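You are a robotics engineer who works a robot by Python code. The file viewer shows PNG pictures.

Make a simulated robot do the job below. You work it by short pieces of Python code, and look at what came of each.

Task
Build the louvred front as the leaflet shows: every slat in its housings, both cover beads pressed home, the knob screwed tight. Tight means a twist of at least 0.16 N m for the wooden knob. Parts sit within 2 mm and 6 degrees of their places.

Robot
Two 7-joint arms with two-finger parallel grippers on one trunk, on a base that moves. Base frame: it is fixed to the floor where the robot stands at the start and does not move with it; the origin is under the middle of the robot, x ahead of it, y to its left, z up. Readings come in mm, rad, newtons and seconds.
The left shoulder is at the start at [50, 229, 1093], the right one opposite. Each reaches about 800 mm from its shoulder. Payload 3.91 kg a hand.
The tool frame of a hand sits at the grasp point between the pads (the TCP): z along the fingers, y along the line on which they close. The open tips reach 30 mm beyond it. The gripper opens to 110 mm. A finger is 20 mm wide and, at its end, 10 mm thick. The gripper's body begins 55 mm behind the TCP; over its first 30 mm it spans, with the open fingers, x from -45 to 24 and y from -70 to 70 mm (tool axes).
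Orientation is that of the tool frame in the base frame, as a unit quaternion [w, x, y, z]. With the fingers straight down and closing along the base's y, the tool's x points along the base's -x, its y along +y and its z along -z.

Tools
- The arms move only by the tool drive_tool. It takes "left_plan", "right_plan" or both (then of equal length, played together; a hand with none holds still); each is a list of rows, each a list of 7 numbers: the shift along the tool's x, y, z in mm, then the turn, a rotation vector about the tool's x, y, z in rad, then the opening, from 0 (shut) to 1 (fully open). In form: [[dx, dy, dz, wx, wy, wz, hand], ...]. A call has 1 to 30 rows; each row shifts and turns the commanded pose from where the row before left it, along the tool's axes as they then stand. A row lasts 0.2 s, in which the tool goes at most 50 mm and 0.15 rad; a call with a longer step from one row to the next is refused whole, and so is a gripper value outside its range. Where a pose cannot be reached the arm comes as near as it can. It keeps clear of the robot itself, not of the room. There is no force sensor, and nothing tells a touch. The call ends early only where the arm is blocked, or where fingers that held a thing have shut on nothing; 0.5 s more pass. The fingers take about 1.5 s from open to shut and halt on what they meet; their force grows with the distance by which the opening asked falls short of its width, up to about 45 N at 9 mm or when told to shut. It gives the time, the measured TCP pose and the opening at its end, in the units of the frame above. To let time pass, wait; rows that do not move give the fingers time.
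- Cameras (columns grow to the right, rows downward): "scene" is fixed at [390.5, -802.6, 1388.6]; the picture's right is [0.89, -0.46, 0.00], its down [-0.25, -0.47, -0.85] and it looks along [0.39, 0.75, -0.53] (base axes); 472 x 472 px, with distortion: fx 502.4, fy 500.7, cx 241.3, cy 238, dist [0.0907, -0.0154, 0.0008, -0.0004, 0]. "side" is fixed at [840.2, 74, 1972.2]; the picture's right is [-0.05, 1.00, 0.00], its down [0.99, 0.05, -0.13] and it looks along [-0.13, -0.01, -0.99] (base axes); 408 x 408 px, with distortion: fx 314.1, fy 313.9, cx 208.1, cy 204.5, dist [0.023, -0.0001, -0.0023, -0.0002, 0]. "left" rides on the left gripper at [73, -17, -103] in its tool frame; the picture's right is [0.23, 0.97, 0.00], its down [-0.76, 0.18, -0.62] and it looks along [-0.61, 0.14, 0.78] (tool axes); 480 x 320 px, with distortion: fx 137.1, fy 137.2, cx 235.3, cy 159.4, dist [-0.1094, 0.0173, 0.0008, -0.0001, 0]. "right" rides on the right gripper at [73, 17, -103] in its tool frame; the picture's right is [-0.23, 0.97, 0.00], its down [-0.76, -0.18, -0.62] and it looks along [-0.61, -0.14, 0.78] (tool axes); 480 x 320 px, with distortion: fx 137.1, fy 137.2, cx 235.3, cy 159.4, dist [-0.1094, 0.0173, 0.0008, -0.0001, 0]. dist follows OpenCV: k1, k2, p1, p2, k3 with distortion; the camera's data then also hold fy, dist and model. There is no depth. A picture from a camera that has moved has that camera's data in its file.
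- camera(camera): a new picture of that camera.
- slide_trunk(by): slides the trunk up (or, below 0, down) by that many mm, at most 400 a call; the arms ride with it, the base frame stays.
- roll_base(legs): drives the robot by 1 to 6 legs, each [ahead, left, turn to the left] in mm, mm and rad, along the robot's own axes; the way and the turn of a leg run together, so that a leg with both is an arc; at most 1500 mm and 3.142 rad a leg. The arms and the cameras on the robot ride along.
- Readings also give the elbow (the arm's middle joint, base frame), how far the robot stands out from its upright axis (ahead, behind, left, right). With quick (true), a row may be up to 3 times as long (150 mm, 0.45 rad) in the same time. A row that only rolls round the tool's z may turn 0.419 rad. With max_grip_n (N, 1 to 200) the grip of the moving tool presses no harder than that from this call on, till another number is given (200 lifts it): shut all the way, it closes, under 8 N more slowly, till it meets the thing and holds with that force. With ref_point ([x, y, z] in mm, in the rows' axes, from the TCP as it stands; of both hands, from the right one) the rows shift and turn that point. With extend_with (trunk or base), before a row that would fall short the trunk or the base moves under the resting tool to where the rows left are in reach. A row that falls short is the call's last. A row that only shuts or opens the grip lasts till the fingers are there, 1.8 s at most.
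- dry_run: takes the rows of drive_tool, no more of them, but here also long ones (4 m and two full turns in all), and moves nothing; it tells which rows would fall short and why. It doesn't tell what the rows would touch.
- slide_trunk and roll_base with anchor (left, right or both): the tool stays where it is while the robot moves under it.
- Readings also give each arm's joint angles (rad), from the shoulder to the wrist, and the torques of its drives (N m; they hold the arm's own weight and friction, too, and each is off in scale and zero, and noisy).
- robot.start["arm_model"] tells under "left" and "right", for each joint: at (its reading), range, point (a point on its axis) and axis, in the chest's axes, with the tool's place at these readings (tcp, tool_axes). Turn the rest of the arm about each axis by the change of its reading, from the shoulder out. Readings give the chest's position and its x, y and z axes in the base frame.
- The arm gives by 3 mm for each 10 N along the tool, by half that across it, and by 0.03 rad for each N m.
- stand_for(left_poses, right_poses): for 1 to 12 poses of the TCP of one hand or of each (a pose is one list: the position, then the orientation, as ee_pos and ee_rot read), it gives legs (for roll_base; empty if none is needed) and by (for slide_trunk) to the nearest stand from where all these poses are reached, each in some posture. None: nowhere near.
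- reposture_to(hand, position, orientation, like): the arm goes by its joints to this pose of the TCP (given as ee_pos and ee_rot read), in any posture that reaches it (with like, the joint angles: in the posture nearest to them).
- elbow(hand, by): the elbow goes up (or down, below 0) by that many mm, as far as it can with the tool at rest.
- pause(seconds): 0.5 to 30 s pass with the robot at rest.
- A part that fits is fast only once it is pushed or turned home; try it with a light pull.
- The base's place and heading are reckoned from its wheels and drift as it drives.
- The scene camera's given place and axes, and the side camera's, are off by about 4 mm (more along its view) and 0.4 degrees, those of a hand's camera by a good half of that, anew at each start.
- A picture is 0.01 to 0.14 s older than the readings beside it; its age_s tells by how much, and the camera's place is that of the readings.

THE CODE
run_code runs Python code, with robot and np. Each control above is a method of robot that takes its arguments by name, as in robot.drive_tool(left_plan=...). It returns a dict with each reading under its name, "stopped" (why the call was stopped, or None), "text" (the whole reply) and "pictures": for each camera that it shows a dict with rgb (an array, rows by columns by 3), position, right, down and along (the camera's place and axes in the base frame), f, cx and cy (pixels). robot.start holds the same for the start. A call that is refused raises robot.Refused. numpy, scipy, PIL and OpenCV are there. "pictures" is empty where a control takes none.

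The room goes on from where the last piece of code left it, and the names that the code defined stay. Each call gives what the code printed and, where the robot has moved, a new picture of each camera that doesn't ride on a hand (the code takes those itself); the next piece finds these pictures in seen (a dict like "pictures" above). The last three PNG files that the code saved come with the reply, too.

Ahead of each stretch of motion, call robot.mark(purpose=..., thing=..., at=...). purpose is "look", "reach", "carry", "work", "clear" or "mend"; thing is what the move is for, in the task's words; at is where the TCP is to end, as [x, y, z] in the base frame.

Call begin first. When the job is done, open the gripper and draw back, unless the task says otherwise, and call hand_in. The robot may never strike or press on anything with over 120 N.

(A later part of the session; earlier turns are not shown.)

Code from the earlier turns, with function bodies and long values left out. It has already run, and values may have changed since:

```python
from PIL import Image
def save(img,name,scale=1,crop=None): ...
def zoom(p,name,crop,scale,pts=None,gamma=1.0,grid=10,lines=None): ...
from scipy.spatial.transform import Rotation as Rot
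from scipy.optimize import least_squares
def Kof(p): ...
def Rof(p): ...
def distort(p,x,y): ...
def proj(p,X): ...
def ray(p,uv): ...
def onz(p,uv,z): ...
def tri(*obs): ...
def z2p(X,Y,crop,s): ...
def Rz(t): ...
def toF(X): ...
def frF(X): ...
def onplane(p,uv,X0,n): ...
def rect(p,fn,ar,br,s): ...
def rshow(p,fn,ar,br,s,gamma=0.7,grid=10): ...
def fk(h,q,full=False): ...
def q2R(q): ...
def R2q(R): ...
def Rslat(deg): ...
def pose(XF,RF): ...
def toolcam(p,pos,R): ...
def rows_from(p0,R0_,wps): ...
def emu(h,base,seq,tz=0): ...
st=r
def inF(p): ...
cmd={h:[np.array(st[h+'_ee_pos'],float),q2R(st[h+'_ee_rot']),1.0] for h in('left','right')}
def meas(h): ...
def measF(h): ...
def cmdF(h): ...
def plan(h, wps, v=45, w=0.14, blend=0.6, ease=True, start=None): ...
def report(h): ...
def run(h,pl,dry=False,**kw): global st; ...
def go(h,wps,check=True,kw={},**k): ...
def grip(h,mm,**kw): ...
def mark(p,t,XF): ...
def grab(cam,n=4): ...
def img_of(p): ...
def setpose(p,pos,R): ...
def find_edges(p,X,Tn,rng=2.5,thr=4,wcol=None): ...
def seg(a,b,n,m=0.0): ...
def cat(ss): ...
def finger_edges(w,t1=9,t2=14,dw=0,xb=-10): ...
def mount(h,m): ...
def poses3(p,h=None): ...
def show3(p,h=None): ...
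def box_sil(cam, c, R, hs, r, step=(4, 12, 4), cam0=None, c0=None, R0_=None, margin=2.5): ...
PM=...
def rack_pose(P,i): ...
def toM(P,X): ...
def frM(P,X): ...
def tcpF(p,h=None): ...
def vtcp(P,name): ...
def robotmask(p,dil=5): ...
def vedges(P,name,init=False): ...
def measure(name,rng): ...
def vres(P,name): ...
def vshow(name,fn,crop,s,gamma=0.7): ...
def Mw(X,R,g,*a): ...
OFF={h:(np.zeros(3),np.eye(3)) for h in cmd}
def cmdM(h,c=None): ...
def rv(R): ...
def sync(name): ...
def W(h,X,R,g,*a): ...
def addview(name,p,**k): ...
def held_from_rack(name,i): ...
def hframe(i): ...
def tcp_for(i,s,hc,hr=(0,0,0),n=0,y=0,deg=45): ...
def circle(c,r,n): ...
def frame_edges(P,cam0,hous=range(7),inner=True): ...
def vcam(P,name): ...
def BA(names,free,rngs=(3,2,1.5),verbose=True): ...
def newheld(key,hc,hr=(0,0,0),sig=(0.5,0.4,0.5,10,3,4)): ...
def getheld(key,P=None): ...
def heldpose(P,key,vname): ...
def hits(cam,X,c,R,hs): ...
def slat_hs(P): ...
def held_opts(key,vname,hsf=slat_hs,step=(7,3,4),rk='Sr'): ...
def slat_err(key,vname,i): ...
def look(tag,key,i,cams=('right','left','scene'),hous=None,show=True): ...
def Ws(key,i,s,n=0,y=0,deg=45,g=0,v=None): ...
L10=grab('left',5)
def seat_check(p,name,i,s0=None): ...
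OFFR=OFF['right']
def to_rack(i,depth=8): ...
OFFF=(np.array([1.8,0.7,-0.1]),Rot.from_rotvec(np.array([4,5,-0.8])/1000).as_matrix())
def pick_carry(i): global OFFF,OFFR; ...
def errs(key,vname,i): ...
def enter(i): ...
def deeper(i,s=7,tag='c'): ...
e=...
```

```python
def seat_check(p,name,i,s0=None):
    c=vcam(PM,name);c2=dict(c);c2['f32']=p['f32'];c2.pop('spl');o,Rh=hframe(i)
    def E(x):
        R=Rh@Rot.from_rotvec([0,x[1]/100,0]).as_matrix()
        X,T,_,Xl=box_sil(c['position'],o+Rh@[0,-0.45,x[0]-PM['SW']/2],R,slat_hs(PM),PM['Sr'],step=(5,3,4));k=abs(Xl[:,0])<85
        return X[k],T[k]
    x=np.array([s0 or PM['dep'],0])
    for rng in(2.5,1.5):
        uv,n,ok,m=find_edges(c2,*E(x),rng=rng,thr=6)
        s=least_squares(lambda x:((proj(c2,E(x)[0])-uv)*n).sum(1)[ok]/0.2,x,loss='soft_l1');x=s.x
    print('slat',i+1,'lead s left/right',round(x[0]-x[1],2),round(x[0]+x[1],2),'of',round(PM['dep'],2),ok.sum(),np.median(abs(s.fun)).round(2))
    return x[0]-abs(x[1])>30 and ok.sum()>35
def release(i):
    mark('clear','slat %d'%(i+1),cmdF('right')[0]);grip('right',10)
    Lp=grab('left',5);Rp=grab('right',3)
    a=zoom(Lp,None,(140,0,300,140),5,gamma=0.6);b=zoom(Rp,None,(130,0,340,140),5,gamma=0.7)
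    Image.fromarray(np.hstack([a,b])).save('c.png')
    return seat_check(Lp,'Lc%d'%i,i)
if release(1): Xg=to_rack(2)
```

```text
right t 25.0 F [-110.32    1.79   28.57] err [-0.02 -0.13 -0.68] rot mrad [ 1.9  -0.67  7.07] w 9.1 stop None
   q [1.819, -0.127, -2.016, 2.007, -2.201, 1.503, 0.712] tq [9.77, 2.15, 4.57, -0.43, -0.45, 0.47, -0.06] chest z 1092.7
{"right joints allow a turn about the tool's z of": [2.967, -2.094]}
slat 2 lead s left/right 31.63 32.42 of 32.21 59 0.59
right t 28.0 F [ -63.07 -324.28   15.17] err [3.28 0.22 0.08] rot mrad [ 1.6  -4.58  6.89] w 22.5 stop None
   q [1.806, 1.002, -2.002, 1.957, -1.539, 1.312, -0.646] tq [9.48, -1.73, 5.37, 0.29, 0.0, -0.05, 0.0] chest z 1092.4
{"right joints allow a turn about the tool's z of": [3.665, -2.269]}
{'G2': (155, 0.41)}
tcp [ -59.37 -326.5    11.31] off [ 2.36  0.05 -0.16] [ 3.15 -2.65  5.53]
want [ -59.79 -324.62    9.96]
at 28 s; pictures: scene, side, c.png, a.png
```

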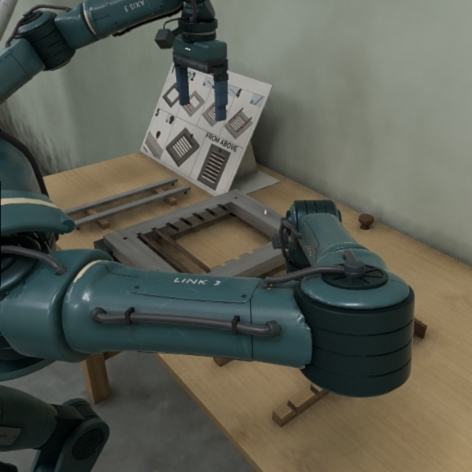

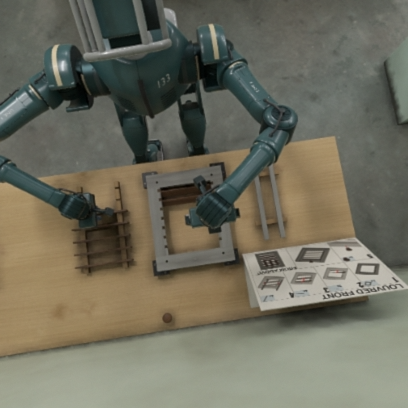

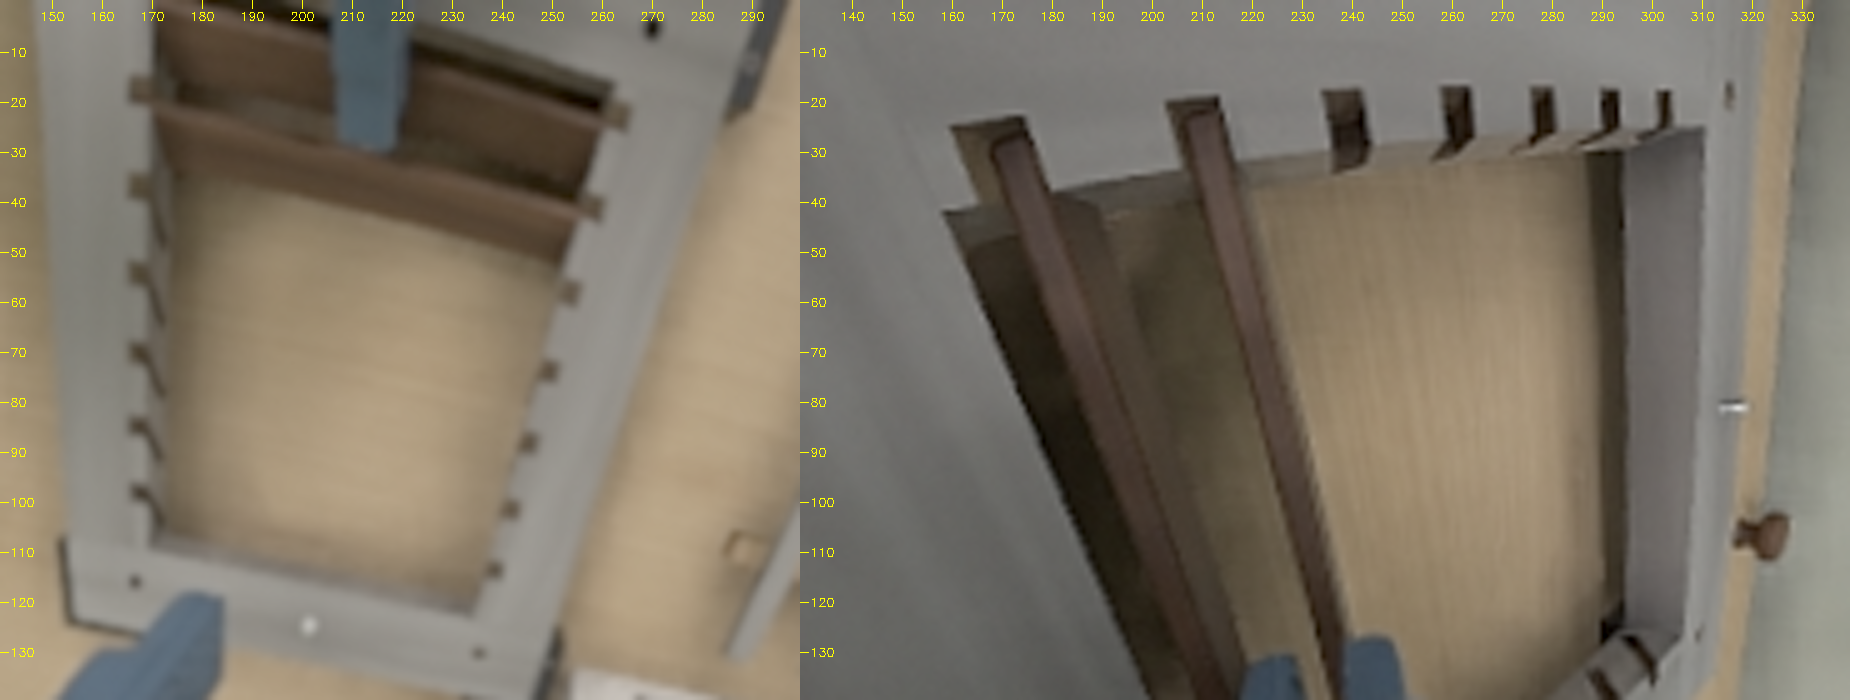

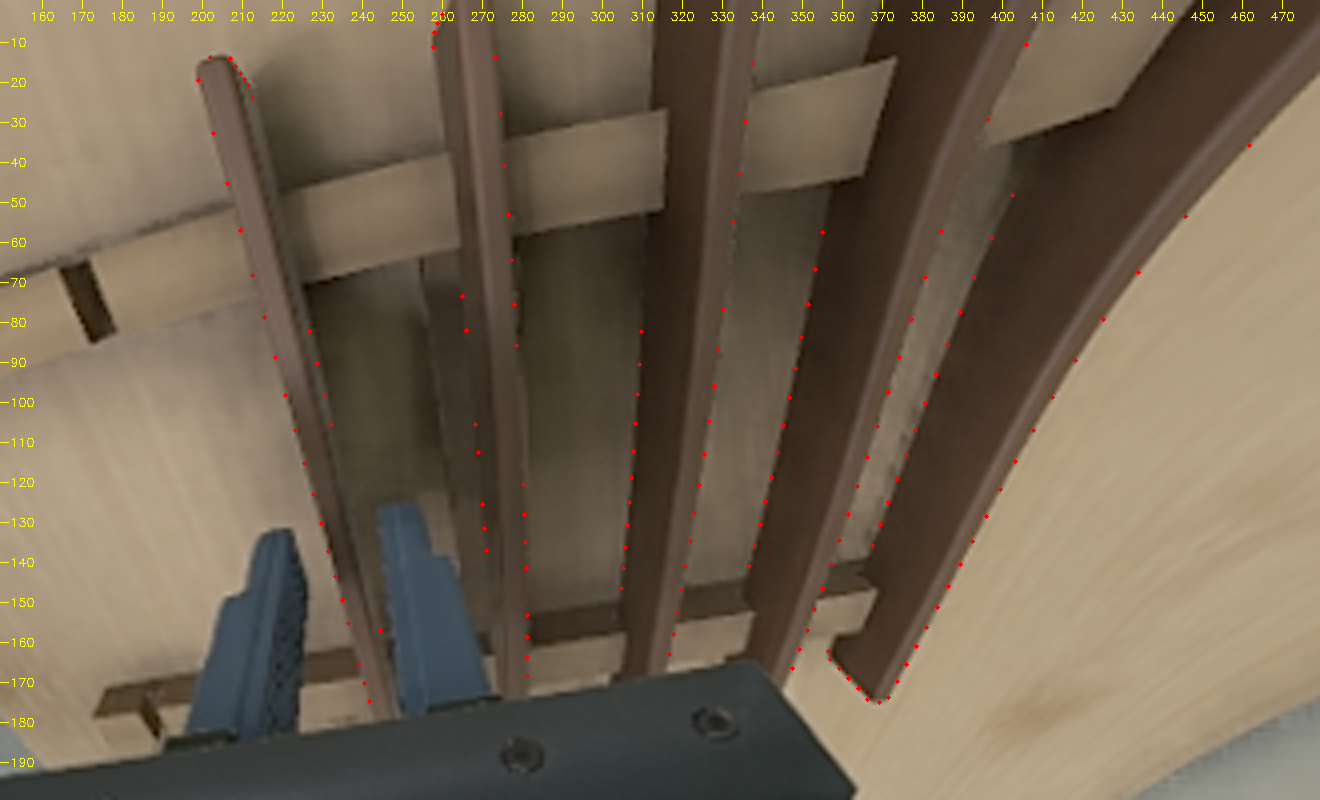

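```python
def do_slat(i):
    pick_carry(i)
    e=errs('s%d'%(i+1),'Ra%d'%i,i)
    assert abs(e[:,1]).max()<3.5 and abs(e[:,0].sum()/2)<3
    e=enter(i)
    if e[:,2].min()>-1 and abs(e[:,1]).max()<1.0: e=deeper(i,12)
    return e
OFFF=(np.array([1.6,0.4,0.8]),Rot.from_rotvec(np.array([2,-1.7,3])/1000).as_matrix())
e=do_slat(2)
```

```text
right t 28.9 F [ -62.97 -324.3    15.07] err [ 3.38  0.2  -0.02] rot mrad [ 1.6  -4.58  6.89] w 5.7 stop None
   q [1.806, 1.002, -2.002, 1.957, -1.539, 1.312, -0.646] tq [9.77, -1.43, 5.38, 0.28, 0.04, -0.01, -0.05] chest z 1092.4
{"right joints allow a turn about the tool's z of": [3.665, -2.269]}
{'H2': (145, 0.39)}
held [ 1.48 -0.58 36.94] [2.4  1.54 5.72]
right t 31.8 F [-89.89   0.44  45.87] err [1.09 0.22 2.07] rot mrad [ 2.78  2.62 -0.69] w 5.7 stop None
   q [1.84, -0.086, -1.986, 1.976, -2.18, 1.482, 0.637] tq [9.69, 2.3, 4.6, -0.73, -0.59, 0.39, -0.12] chest z 1093.7
{"right joints allow a turn about the tool's z of": [2.967, -2.618]}
{'Ra2': (213, 0.5), 'La2': (232, 0.26), 'Sa2': (35, 0.61)}
held [ 1.31 -0.25 36.44] [ 0.1   3.93 -0.69]
left  lead y,n,s [101.22   0.11  -9.05]
right lead y,n,s [-100.43   -0.64   -8.67]
rot (about y,n,s) [2.05 1.91 3.71] ye 101.6
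tcp [-85.8   -0.87  41.79] off [0.49 0.95 1.6 ] [4.27 0.25 0.04]
right t 32.9 F [-81.86   0.77  37.87] err [1.66 0.84 1.27] rot mrad [6.25 2.8  2.54] w 5.7 stop None
   q [1.826, -0.08, -2.005, 1.955, -2.201, 1.461, 0.627] tq [10.13, 2.25, 4.46, -0.19, -0.42, 0.53, -0.03] chest z 1093.7
{"right joints allow a turn about the tool's z of": [2.967, -2.443]}
{'Rb2': (200, 0.51), 'Lb2': (227, 0.23), 'Sb2': (35, 1.15)}
held [ 1.42 -0.32 36.64] [ 0.77  2.15 -0.24]
left  lead y,n,s [100.55   0.66   2.17]
right lead y,n,s [-101.1    -0.01    2.38]
rot (about y,n,s) [2.66 1.03 3.31] ye 101.6
tcp [-77.6   -1.67  34.53] off [1.25 0.45 1.54] [ 8.28  2.16 -0.  ]
right t 34.2 F [-74.81  -0.14  29.07] err [ 2.33 -0.39 -0.17] rot mrad [ 2.29 -5.23 -3.02] w 5.7 stop None
   q [1.812, -0.087, -2.026, 1.93, -2.222, 1.449, 0.623] tq [9.97, 1.46, 4.52, -0.48, -0.56, 0.42, -0.04] chest z 1093.7
{"right joints allow a turn about the tool's z of": [2.967, -2.269]}
{'Rc2': (187, 0.56), 'Lc2': (226, 0.24), 'Sc2': (31, 0.63)}
held [ 1.43 -0.26 36.59] [-0.14  2.52  0.22]
left  lead y,n,s [100.56  -0.4   12.64]
right lead y,n,s [-101.09   -0.42   12.26]
rot (about y,n,s) [-4.83 -1.9   0.1 ] ye 101.6
tcp [-71.17  -1.51  26.5 ] off [1.28 0.28 0.87] [ 6.43 -2.3  -1.34]
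at 34 s; pictures: scene, side, a.png, b.png
```

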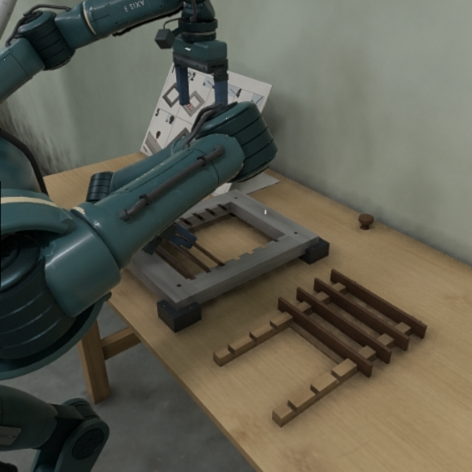

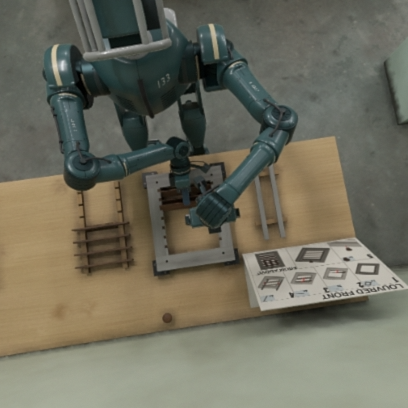

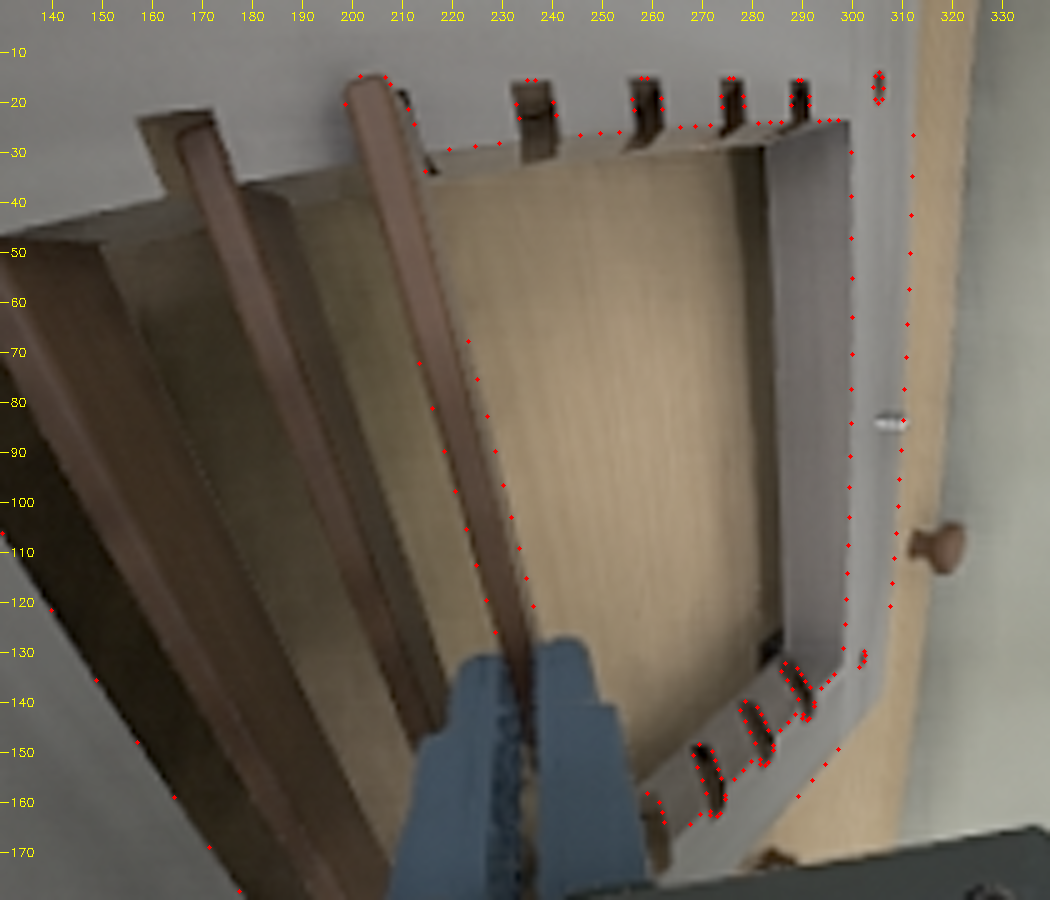

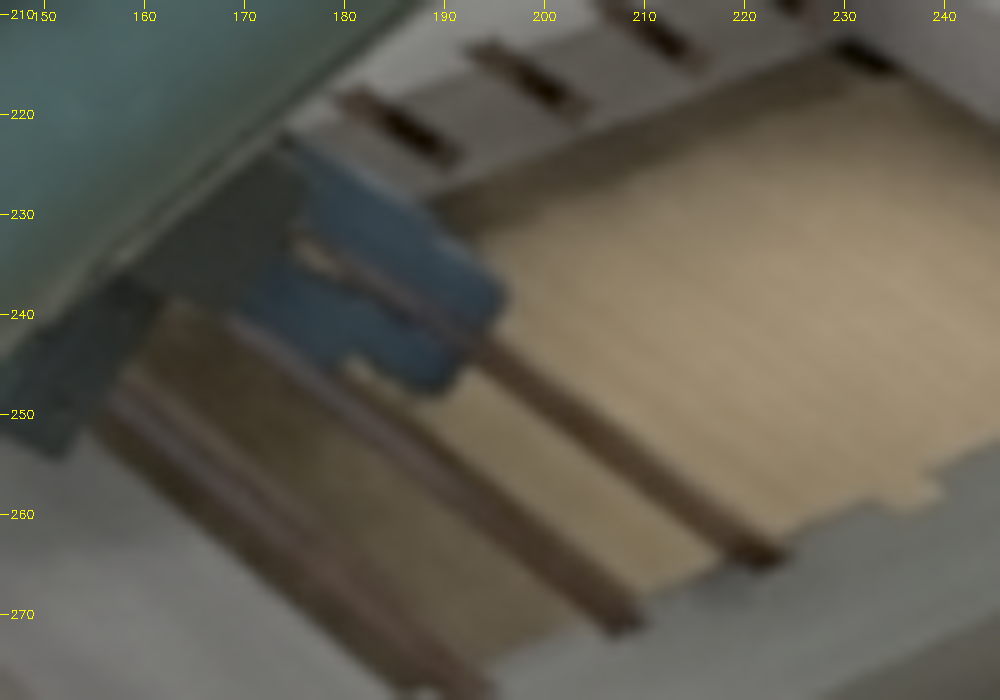

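```python
def next_slat(i):
    Xg=to_rack(i); a,A=vtcp(PM,'G%d'%i); d=a-Xg
    assert abs(d[0])<1.6 and abs(d[1])<3.5 and abs(d[2])<2.5,d
    return do_slat(i)
OFFR=(np.array([2.2,0.5,-0.3]),Rot.from_rotvec(np.array([4,-3,2])/1000).as_matrix())
OFFF=(np.array([1.0,0.6,1.2]),Rot.from_rotvec(np.array([4.5,0,0])/1000).as_matrix())
if release(2): e=next_slat(3)
```

```text
right t 34.7 F [-74.94  -0.31  28.77] err [ 2.2  -0.57 -0.47] rot mrad [ 4.5  -2.77  7.03] w 9.4 stop None
   q [1.812, -0.084, -2.03, 1.934, -2.227, 1.442, 0.62] tq [10.83, 2.01, 4.61, -0.4, -0.48, 0.48, -0.06] chest z 1093.7
{"right joints allow a turn about the tool's z of": [2.967, -2.269]}
slat 3 lead s left/right 31.62 33.23 of 32.21 63 0.48
right t 37.7 F [ -21.41 -321.53   12.07] err [ 0.36  1.54 -1.81] rot mrad [ 3.72 -5.81  3.48] w 20.5 stop None
   q [1.785, 0.901, -1.998, 1.777, -1.491, 1.292, -0.731] tq [10.55, -1.04, 5.44, -0.24, -0.03, -0.1, -0.1] chest z 1093.0
{"right joints allow a turn about the tool's z of": [3.665, -2.269]}
{'G3': (123, 0.64)}
tcp [ -17.03 -324.11    8.66] off [ 0.12  1.02 -1.61] [ 5.21 -0.8   5.01]
want [ -14.94 -324.63    9.96]
Traceback (most recent call last):
  File "code28", line 8, in <module>
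    if release(2): e=next_slat(3)
                     ~~~~~~~~~^^^
  File "code28", line 4, in next_slat
    assert abs(d[0])<1.6 and abs(d[1])<3.5 and abs(d[2])<2.5,d
           ^^^^^^^^^^^^^^^^^^^^^^^^^^^^^^^^^^^^^^^^^^^^^^^^^
AssertionError: [-2.08  0.52 -1.31]
at 38 s; pictures: scene, side, c.png, a.png
```

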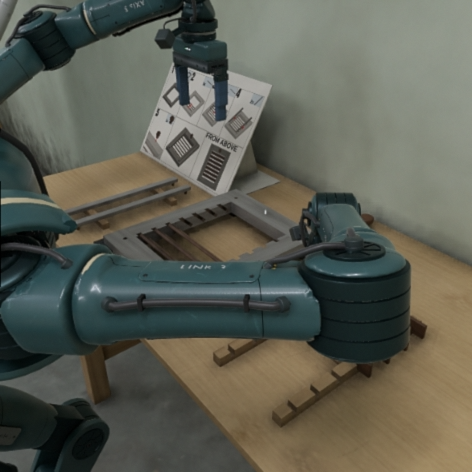

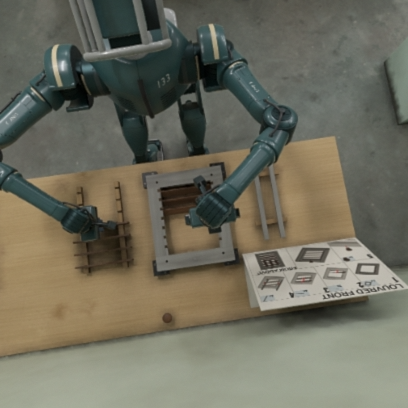

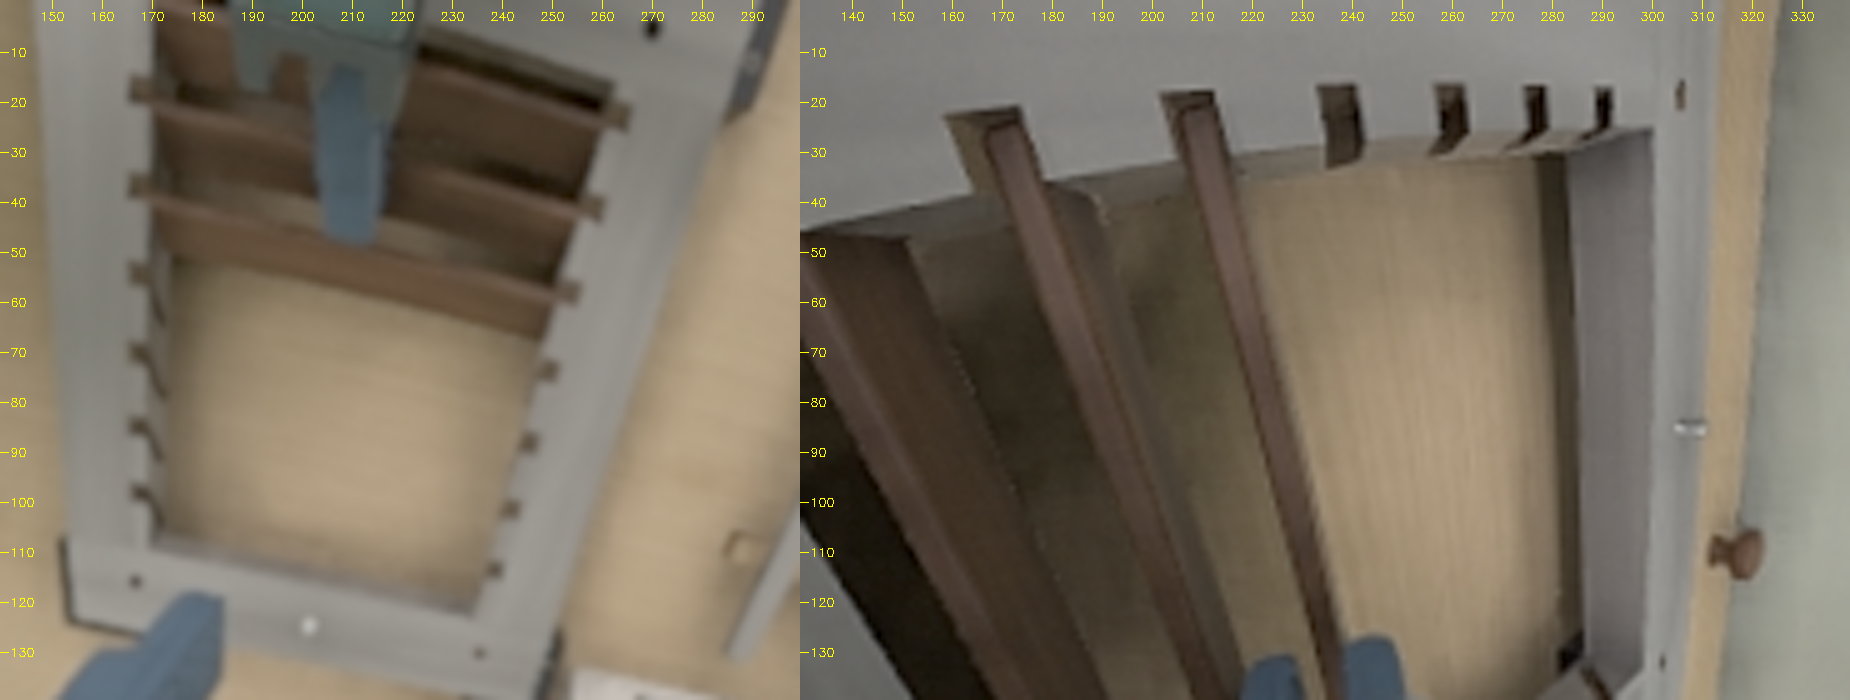

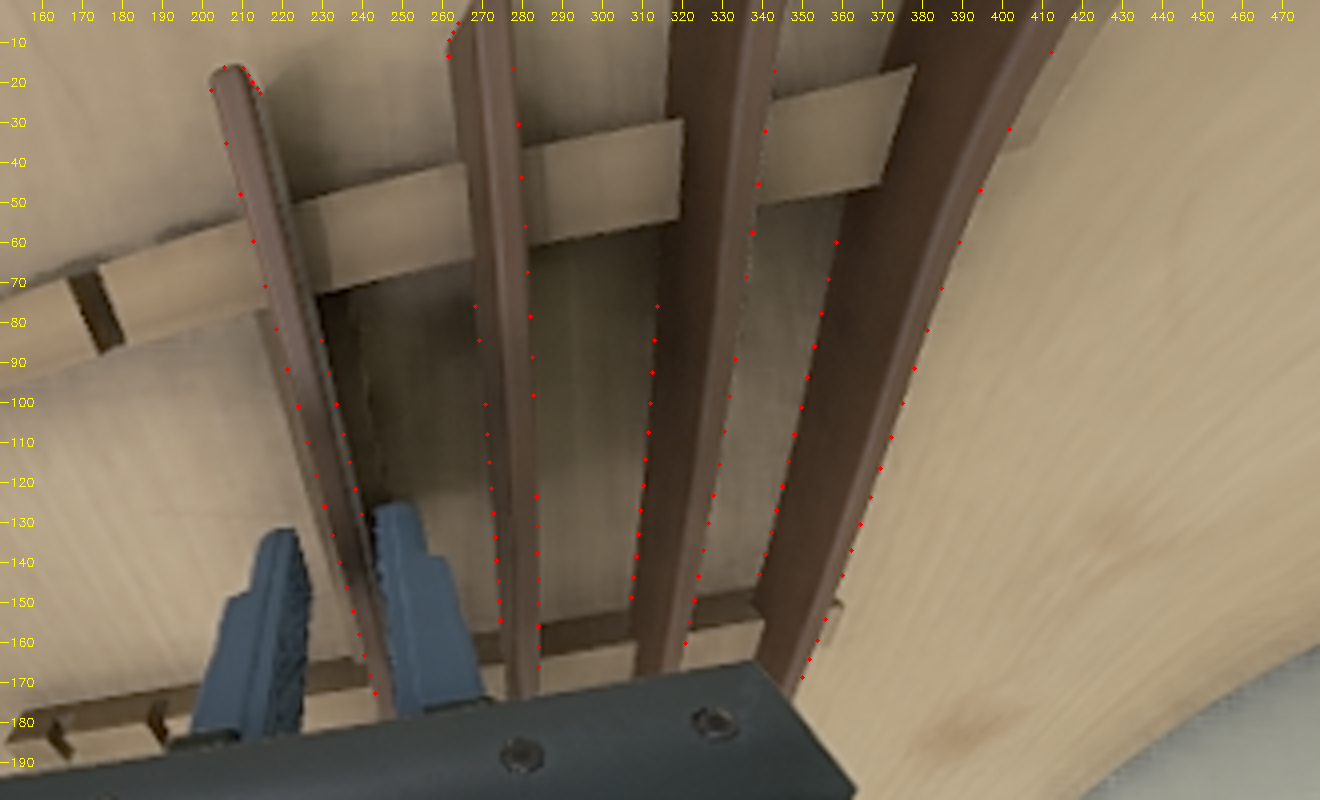

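```python
def pick_carry(i):
    global OFFR,OFFF
    OFFR=((OFF['right'][0]+OFFR[0])/2,OFF['right'][1])
    a,A=vtcp(PM,'G%d'%i);dx=PM['sx%d'%i]-a[0]
    pl=[]
    if abs(dx)>0.8: pl=plan('right',[W('right',a+[dx,0,0],Rslat(90),None)],ease=False)
    last=pl[-1] if pl else cmd['right']
    r=run('right',pl+[(last[0],last[1],0.0)],max_grip_n=35)
    assert 4.5<r['right_width']<7
    p=grab('right',5);n='H%d'%i;addview(n,p,frame=False,slats=range(i,7));BA([n],[],(3,2,1.3),2)
    hc,hr_=held_from_rack(n,i);print('held',hc,hr_)
    key='s%d'%(i+1);hc[1]=-0.1;newheld(key,hc,(0,hr_[1],-0.7),sig=(0.5,0.3,0.5,2,3,2))
    a,A=cmdM('right');OFF['right']=OFFF
    X2,_=tcp_for(i,-26,hc)
    wps=[Mw(a+[0,0,14],A,0,14),Mw(a+[0,0,48],A,0,30),W('right',[max(0.5*(a[0]+X2[0]),-125),-170,76],Rslat(72),0),W('right',X2+[0,-6,0],Rslat(46),0),Ws(key,i,-7,0.4,v=12)]
    mark('carry','slat %d'%(i+1),Ws(key,i,12)[0])
    go('right',wps)
    ps=look('a%d'%i,key,i,hous=range(i,7));OFFF=OFF['right']
def next_slat(i):
    Xg=to_rack(i); a,A=vtcp(PM,'G%d'%i); d=a-Xg
    assert abs(d[0])<4 and abs(d[1])<3.5 and abs(d[2])<2.5,d
    return do_slat(i)
e=do_slat(3)
print(toF(st['right_elbow']),toF(st['left_ee_pos']))
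```

```text
right t 38.7 F [ -18.06 -322.61   11.87] err [ 1.63  0.46 -2.01] rot mrad [ 4.92 -3.62  2.13] w 5.8 stop None
   q [1.784, 0.894, -1.995, 1.765, -1.487, 1.293, -0.73] tq [11.02, -1.15, 5.37, -0.34, 0.12, 0.07, -0.02] chest z 1093.0
{"right joints allow a turn about the tool's z of": [3.665, -2.269]}
{'H3': (112, 0.66)}
held [-0.24 -0.62 35.73] [-4.74 -1.92 -4.74]
right t 41.7 F [-52.74   1.05  43.67] err [ 2.73 -0.58  0.98] rot mrad [0.16 0.34 6.92] w 5.7 stop None
   q [1.81, -0.042, -1.995, 1.885, -2.218, 1.414, 0.525] tq [10.79, 1.77, 4.95, -0.46, -0.6, 0.32, -0.1] chest z 1094.1
{"right joints allow a turn about the tool's z of": [3.142, -2.793]}
{'Ra3': (165, 0.51), 'La3': (203, 0.26), 'Sa3': (35, 0.63)}
held [-0.87 -0.27 35.4 ] [ 0.66 -1.57 -0.97]
left  lead y,n,s [99.88 -0.2  -7.03]
right lead y,n,s [-101.76    1.22   -6.22]
rot (about y,n,s) [ 2.1   3.99 -7.03] ye 101.6
tcp [-49.03  -0.31  40.03] off [1.75 0.11 0.95] [2.3  1.45 7.35]
right t 43.1 F [-48.64   3.69  37.27] err [1.5  0.93 0.74] rot mrad [-3.06 -1.83  5.13] w 5.7 stop None
   q [1.796, -0.051, -2.005, 1.861, -2.231, 1.408, 0.529] tq [9.27, 0.28, 4.28, 0.64, 0.0, 0.19, -0.01] chest z 1094.1
{"right joints allow a turn about the tool's z of": [2.967, -2.618]}
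{'Rb3': (162, 0.62), 'Lb3': (198, 0.22), 'Sb3': (35, 0.78)}
held [-0.92 -0.17 35.09] [ 0.5  -1.06 -1.61]
left  lead y,n,s [100.96  -0.44   1.54]
right lead y,n,s [-100.69   -0.42    1.26]
rot (about y,n,s) [ 0.02 -1.4  -0.09] ye 101.6
tcp [-43.93   1.08  33.33] off [1.52 0.38 0.42] [1.33 1.17 5.6 ]
right t 44.1 F [-42.8    2.31  30.77] err [-0.29 -0.24  1.6 ] rot mrad [-0.35 -3.86  5.77] w 5.7 stop None
   q [1.782, -0.052, -2.019, 1.84, -2.246, 1.395, 0.524] tq [8.58, 0.96, 3.93, 0.61, 0.29, -0.14, -0.06] chest z 1094.1
{"right joints allow a turn about the tool's z of": [2.967, -2.443]}
{'Rc3': (158, 0.56), 'Lc3': (203, 0.24), 'Sc3': (32, 0.69)}
held [-0.95 -0.14 35.  ] [ 0.23  0.79 -0.89]
left  lead y,n,s [101.15  -0.43   8.71]
right lead y,n,s [-100.49   -0.44    8.71]
rot (about y,n,s) [-4.71 -0.01  0.04] ye 101.6
tcp [-38.88   1.31  27.91] off [-1.06  0.81  2.36] [-0.48 -3.61  4.78]
[-131.88 -259.58  307.67] [ 34.64  74.59 265.57]
at 44 s; pictures: scene, side, a.png, b.png
```

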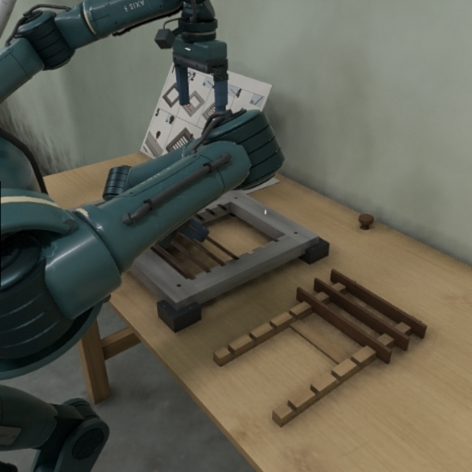

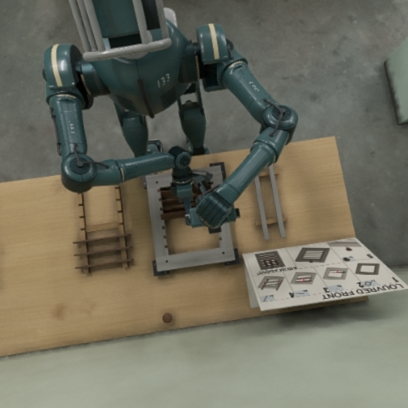

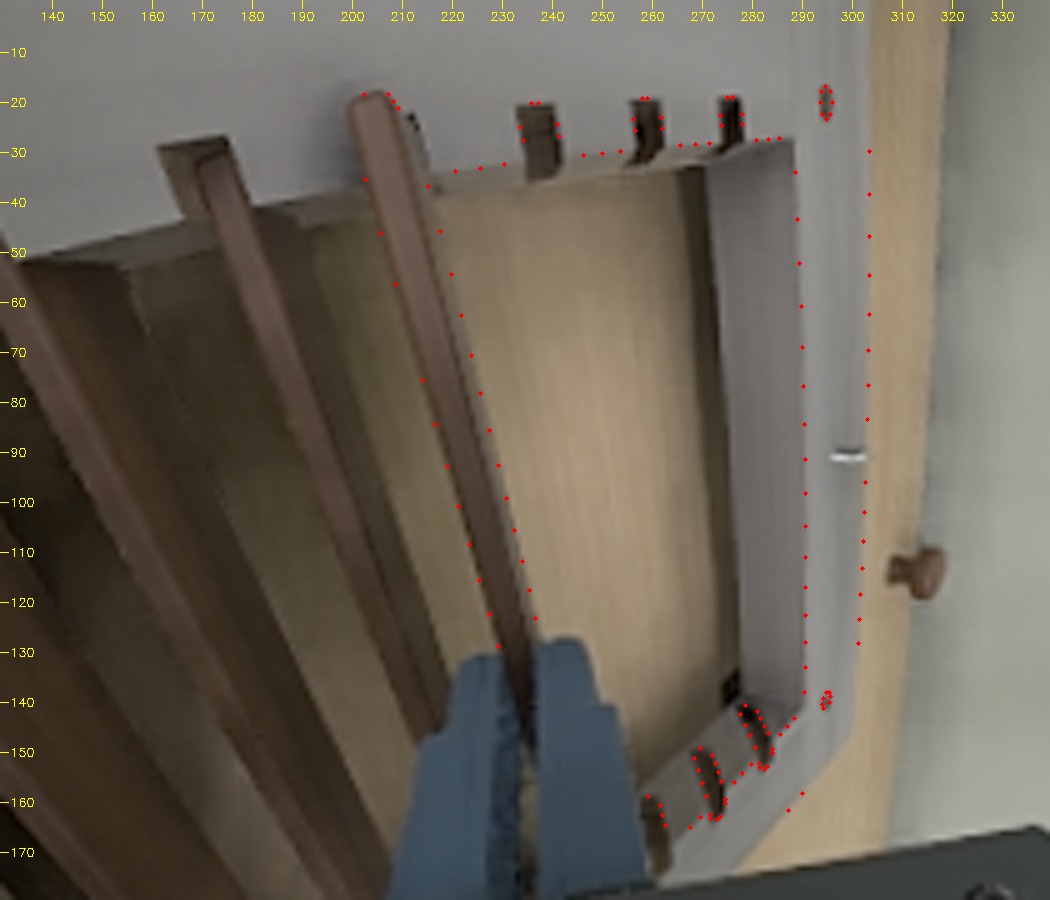

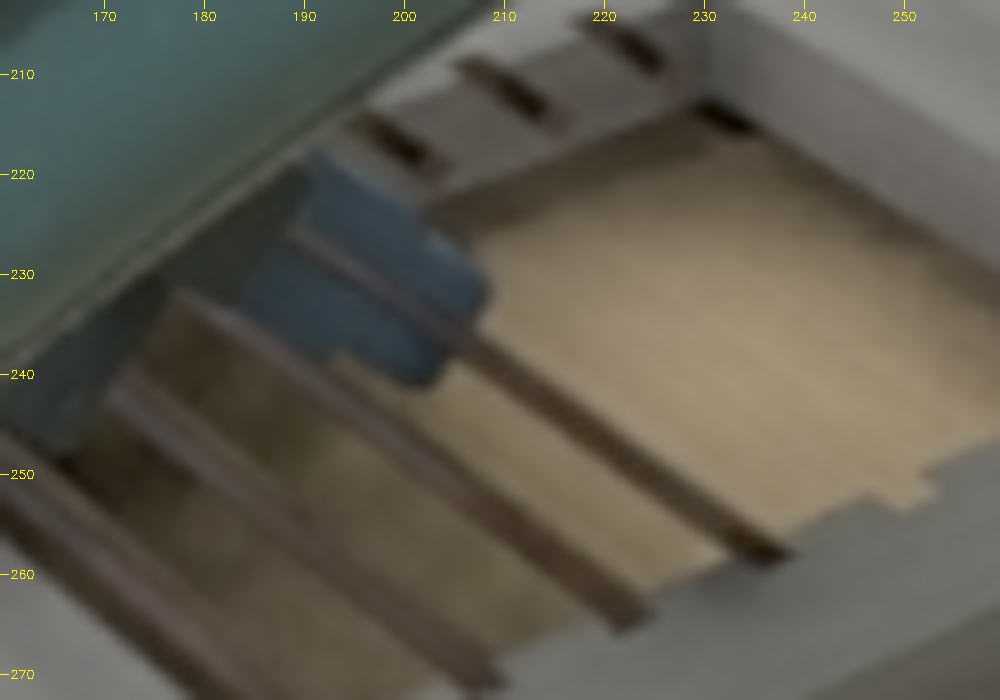

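```python
def to_rack(i,depth=8):
    OFF['right']=OFFR
    a,A=cmdM('right');X=np.array([PM['sx%d'%i],PM['sy%d'%i],PM['Sz']-depth+30])
    back=a-A[:,2]*22+[0,0,8]
    mid=[max(0.5*(back[0]+X[0]),-125),-170,62]
    mark('reach','slat %d'%(i+1),frM(PM,X))
    go('right',[Mw(back,A,12,20),W('right',mid,Rslat(69),22),W('right',X+[0,0,35],Rslat(90),22),W('right',X,Rslat(90),22,18)])
    p=grab('right',5);n='G%d'%i;addview(n,p,frame=False,slats=range(i,7))
    BA([n],[],(3,2,1.3),2);sync(n);print('want',X)
    return X
def deeper(i,s=7,tag='c'):
    key='s%d'%(i+1);n0=errs(key,'Rb%d'%i,i)[:,1].mean();n=0.05 if n0<-0.3 else -0.25
    go('right',[Ws(key,i,3,n),Ws(key,i,s,n+0.1)],v=5)
    look(tag+'%d'%i,key,i,hous=range(i,7)); return errs(key,'R%s%d'%(tag,i),i)
if release(3): e=next_slat(4)
```

```text
right t 45.1 F [-42.54   2.06  28.57] err [-0.04 -0.5  -0.6 ] rot mrad [6.84 4.37 5.39] w 9.5 stop None
   q [1.778, -0.049, -2.019, 1.84, -2.246, 1.386, 0.524] tq [11.32, 1.8, 4.91, -0.52, -0.52, 0.37, -0.04] chest z 1094.1
{"right joints allow a turn about the tool's z of": [2.967, -2.618]}
slat 4 lead s left/right 31.39 32.32 of 32.21 61 0.58
right t 48.2 F [  25.2  -323.03   14.87] err [1.07 0.44 0.34] rot mrad [ 0.84 -1.79  0.86] w 21.7 stop None
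   q [1.775, 0.785, -2.005, 1.56, -1.421, 1.286, -0.836] tq [12.16, -0.76, 5.38, -0.69, 0.01, -0.05, -0.1] chest z 1092.9
{"right joints allow a turn about the tool's z of": [3.84, -2.094]}
{'G4': (85, 0.53)}
tcp [  29.75 -324.27   11.24] off [0.99 1.27 0.32] [ 3.75 -3.31  0.03]
want [  29.92 -324.78    9.96]
right t 49.2 F [  25.87 -322.25   14.17] err [ 1.74  1.22 -0.36] rot mrad [ 0.84 -1.79  0.86] w 5.7 stop None
   q [1.775, 0.784, -2.005, 1.557, -1.421, 1.286, -0.838] tq [12.1, -0.98, 5.43, -0.55, 0.06, 0.04, -0.11] chest z 1092.9
{"right joints allow a turn about the tool's z of": [3.84, -2.094]}
{'H4': (78, 0.55)}
held [-0.58 -0.25 36.91] [-2.77  1.62 -5.93]
right t 52.1 F [-23.2    2.87  44.67] err [-0.06  0.28  0.9 ] rot mrad [ 1.84  2.72 -1.24] w 5.6 stop None
   q [1.834, -0.047, -2.025, 1.791, -2.187, 1.335, 0.476] tq [11.5, 1.84, 4.96, -0.59, -0.66, 0.3, -0.05] chest z 1092.5
{"right joints allow a turn about the tool's z of": [3.142, -2.793]}
{'Ra4': (137, 0.42), 'La4': (181, 0.22), 'Sa4': (35, 0.39)}
held [-0.85 -0.21 36.78] [ 0.46  1.96 -2.  ]
left  lead y,n,s [101.05  -0.79  -8.9 ]
right lead y,n,s [-100.59   -1.97   -9.73]
rot (about y,n,s) [ 1.29 -4.09  5.86] ye 101.6
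tcp [-19.39   1.36  41.5 ] off [-0.93  0.84  1.35] [ 4.23  2.26 -0.84]
right t 53.4 F [-13.36   2.12  37.77] err [ 1.2  -0.03  0.71] rot mrad [ 0.14 -2.89  4.69] w 5.6 stop None
   q [1.819, -0.045, -2.044, 1.763, -2.21, 1.309, 0.457] tq [11.22, 1.46, 4.55, -1.21, -0.45, 0.5, -0.06] chest z 1092.5
{"right joints allow a turn about the tool's z of": [3.142, -2.618]}
{'Rb4': (126, 0.48), 'Lb4': (178, 0.21), 'Sb4': (35, 0.37)}
held [-0.77 -0.16 36.7 ] [ 0.28  1.56 -2.31]
left  lead y,n,s [100.59  -0.24   3.49]
right lead y,n,s [-101.06    1.22    3.57]
rot (about y,n,s) [-5.32  0.39 -7.25] ye 101.6
tcp [-9.2   0.57 33.43] off [ 0.67  0.48 -0.02] [-0.12 -3.19  4.64]
at 53 s; pictures: scene, side, c.png, a.png, b.png
```

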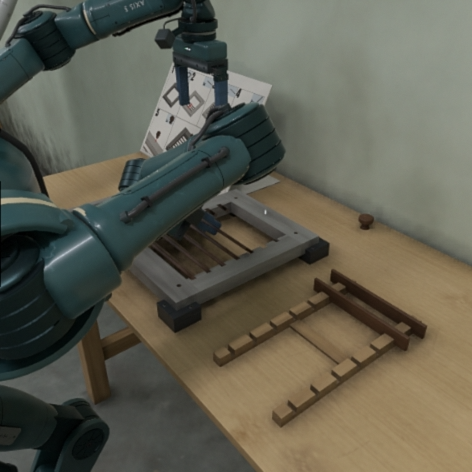

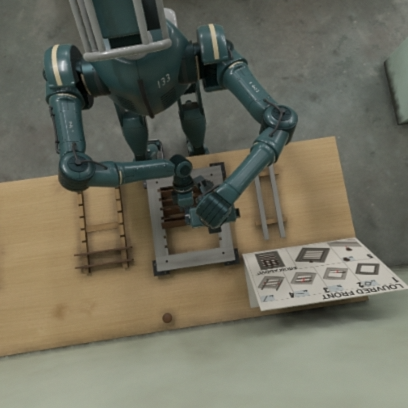

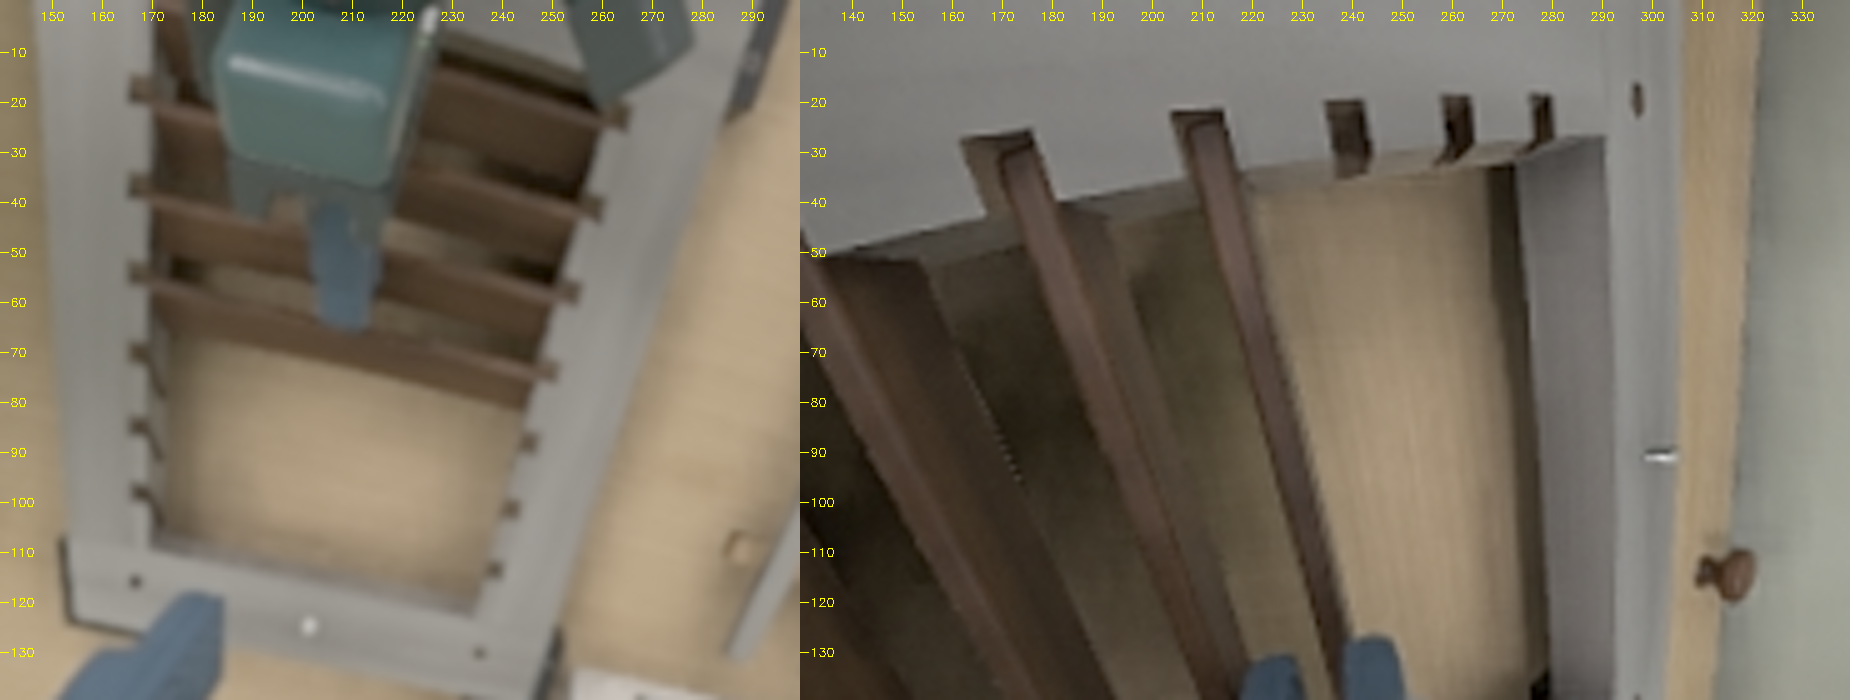

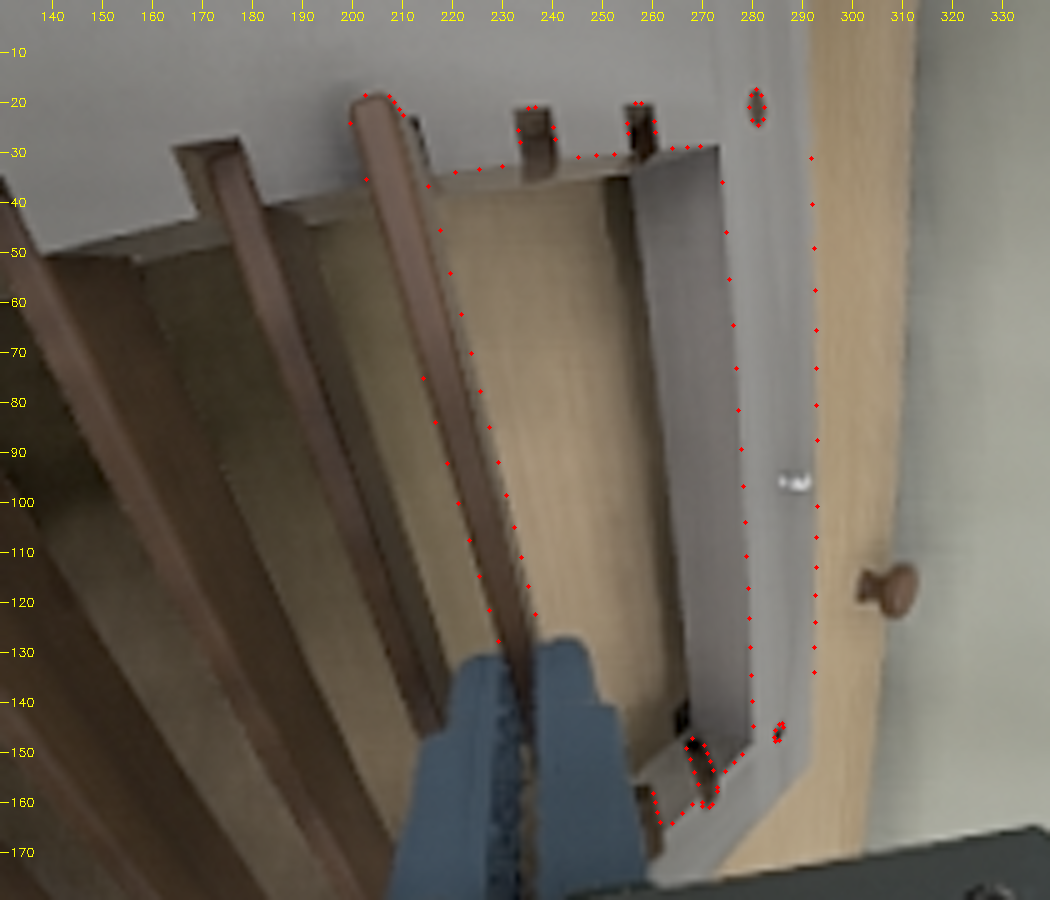

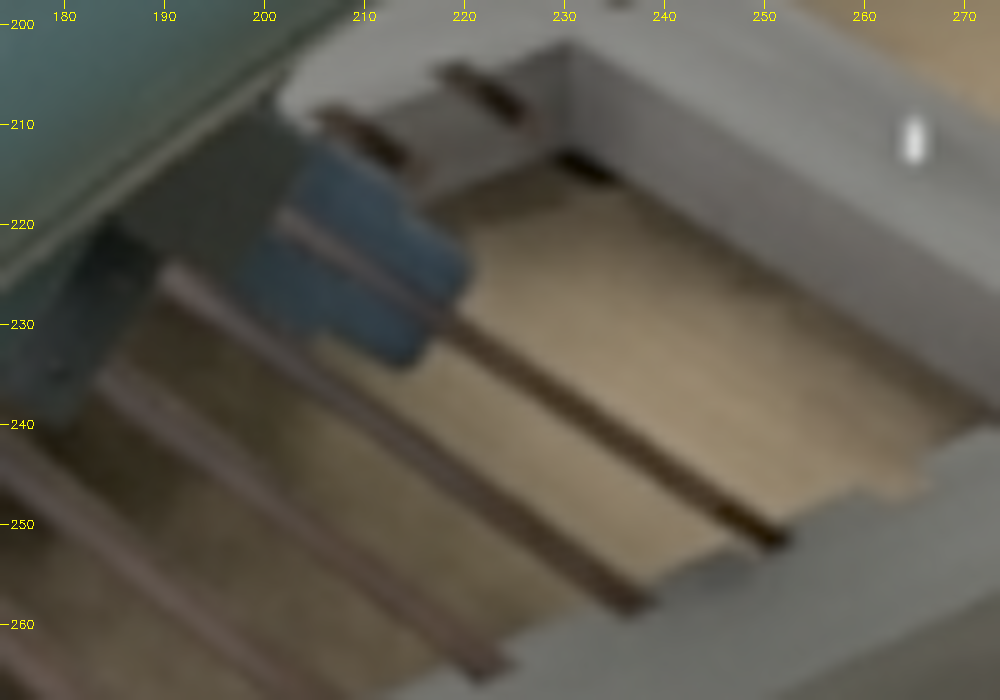

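```python
def deeper2(i,s=12):
    key='s%d'%(i+1);s0=min(2.8,errs(key,'Rb%d'%i,i)[:,2].mean()+0.5)
    p1=plan('right',[Ws(key,i,s0,-0.35)],v=0.7,ease=False)[-3:]
    p2=plan('right',[Ws(key,i,s,-0.15)],v=4,start=p1[-1])
    run('right',p1+p2)
    look('c%d'%i,key,i,hous=range(i,7)); return errs(key,'Rc%d'%i,i)
e=deeper2(4)
```

```text
right t 54.9 F [-8.53  3.29 30.47] err [ 0.29  0.88 -0.35] rot mrad [-3.44 -2.18  1.17] w 5.6 stop None
   q [1.803, -0.049, -2.049, 1.733, -2.211, 1.297, 0.45] tq [11.25, 1.86, 4.96, -0.98, -0.57, 0.24, -0.04] chest z 1092.5
{"right joints allow a turn about the tool's z of": [3.142, -2.618]}
{'Rc4': (127, 0.57), 'Lc4': (175, 0.22), 'Sc4': (31, 0.2)}
held [-0.8  -0.1  36.79] [-0.56  3.44 -2.08]
left  lead y,n,s [100.94  -0.    11.19]
right lead y,n,s [-100.71   -0.44   10.75]
rot (about y,n,s) [ 0.4  -2.16  2.17] ye 101.6
tcp [-4.32  1.15 27.91] off [-0.18  0.8   0.7 ] [-1.6  -2.13  0.4 ]
at 55 s; pictures: scene, side, a.png, b.png
```

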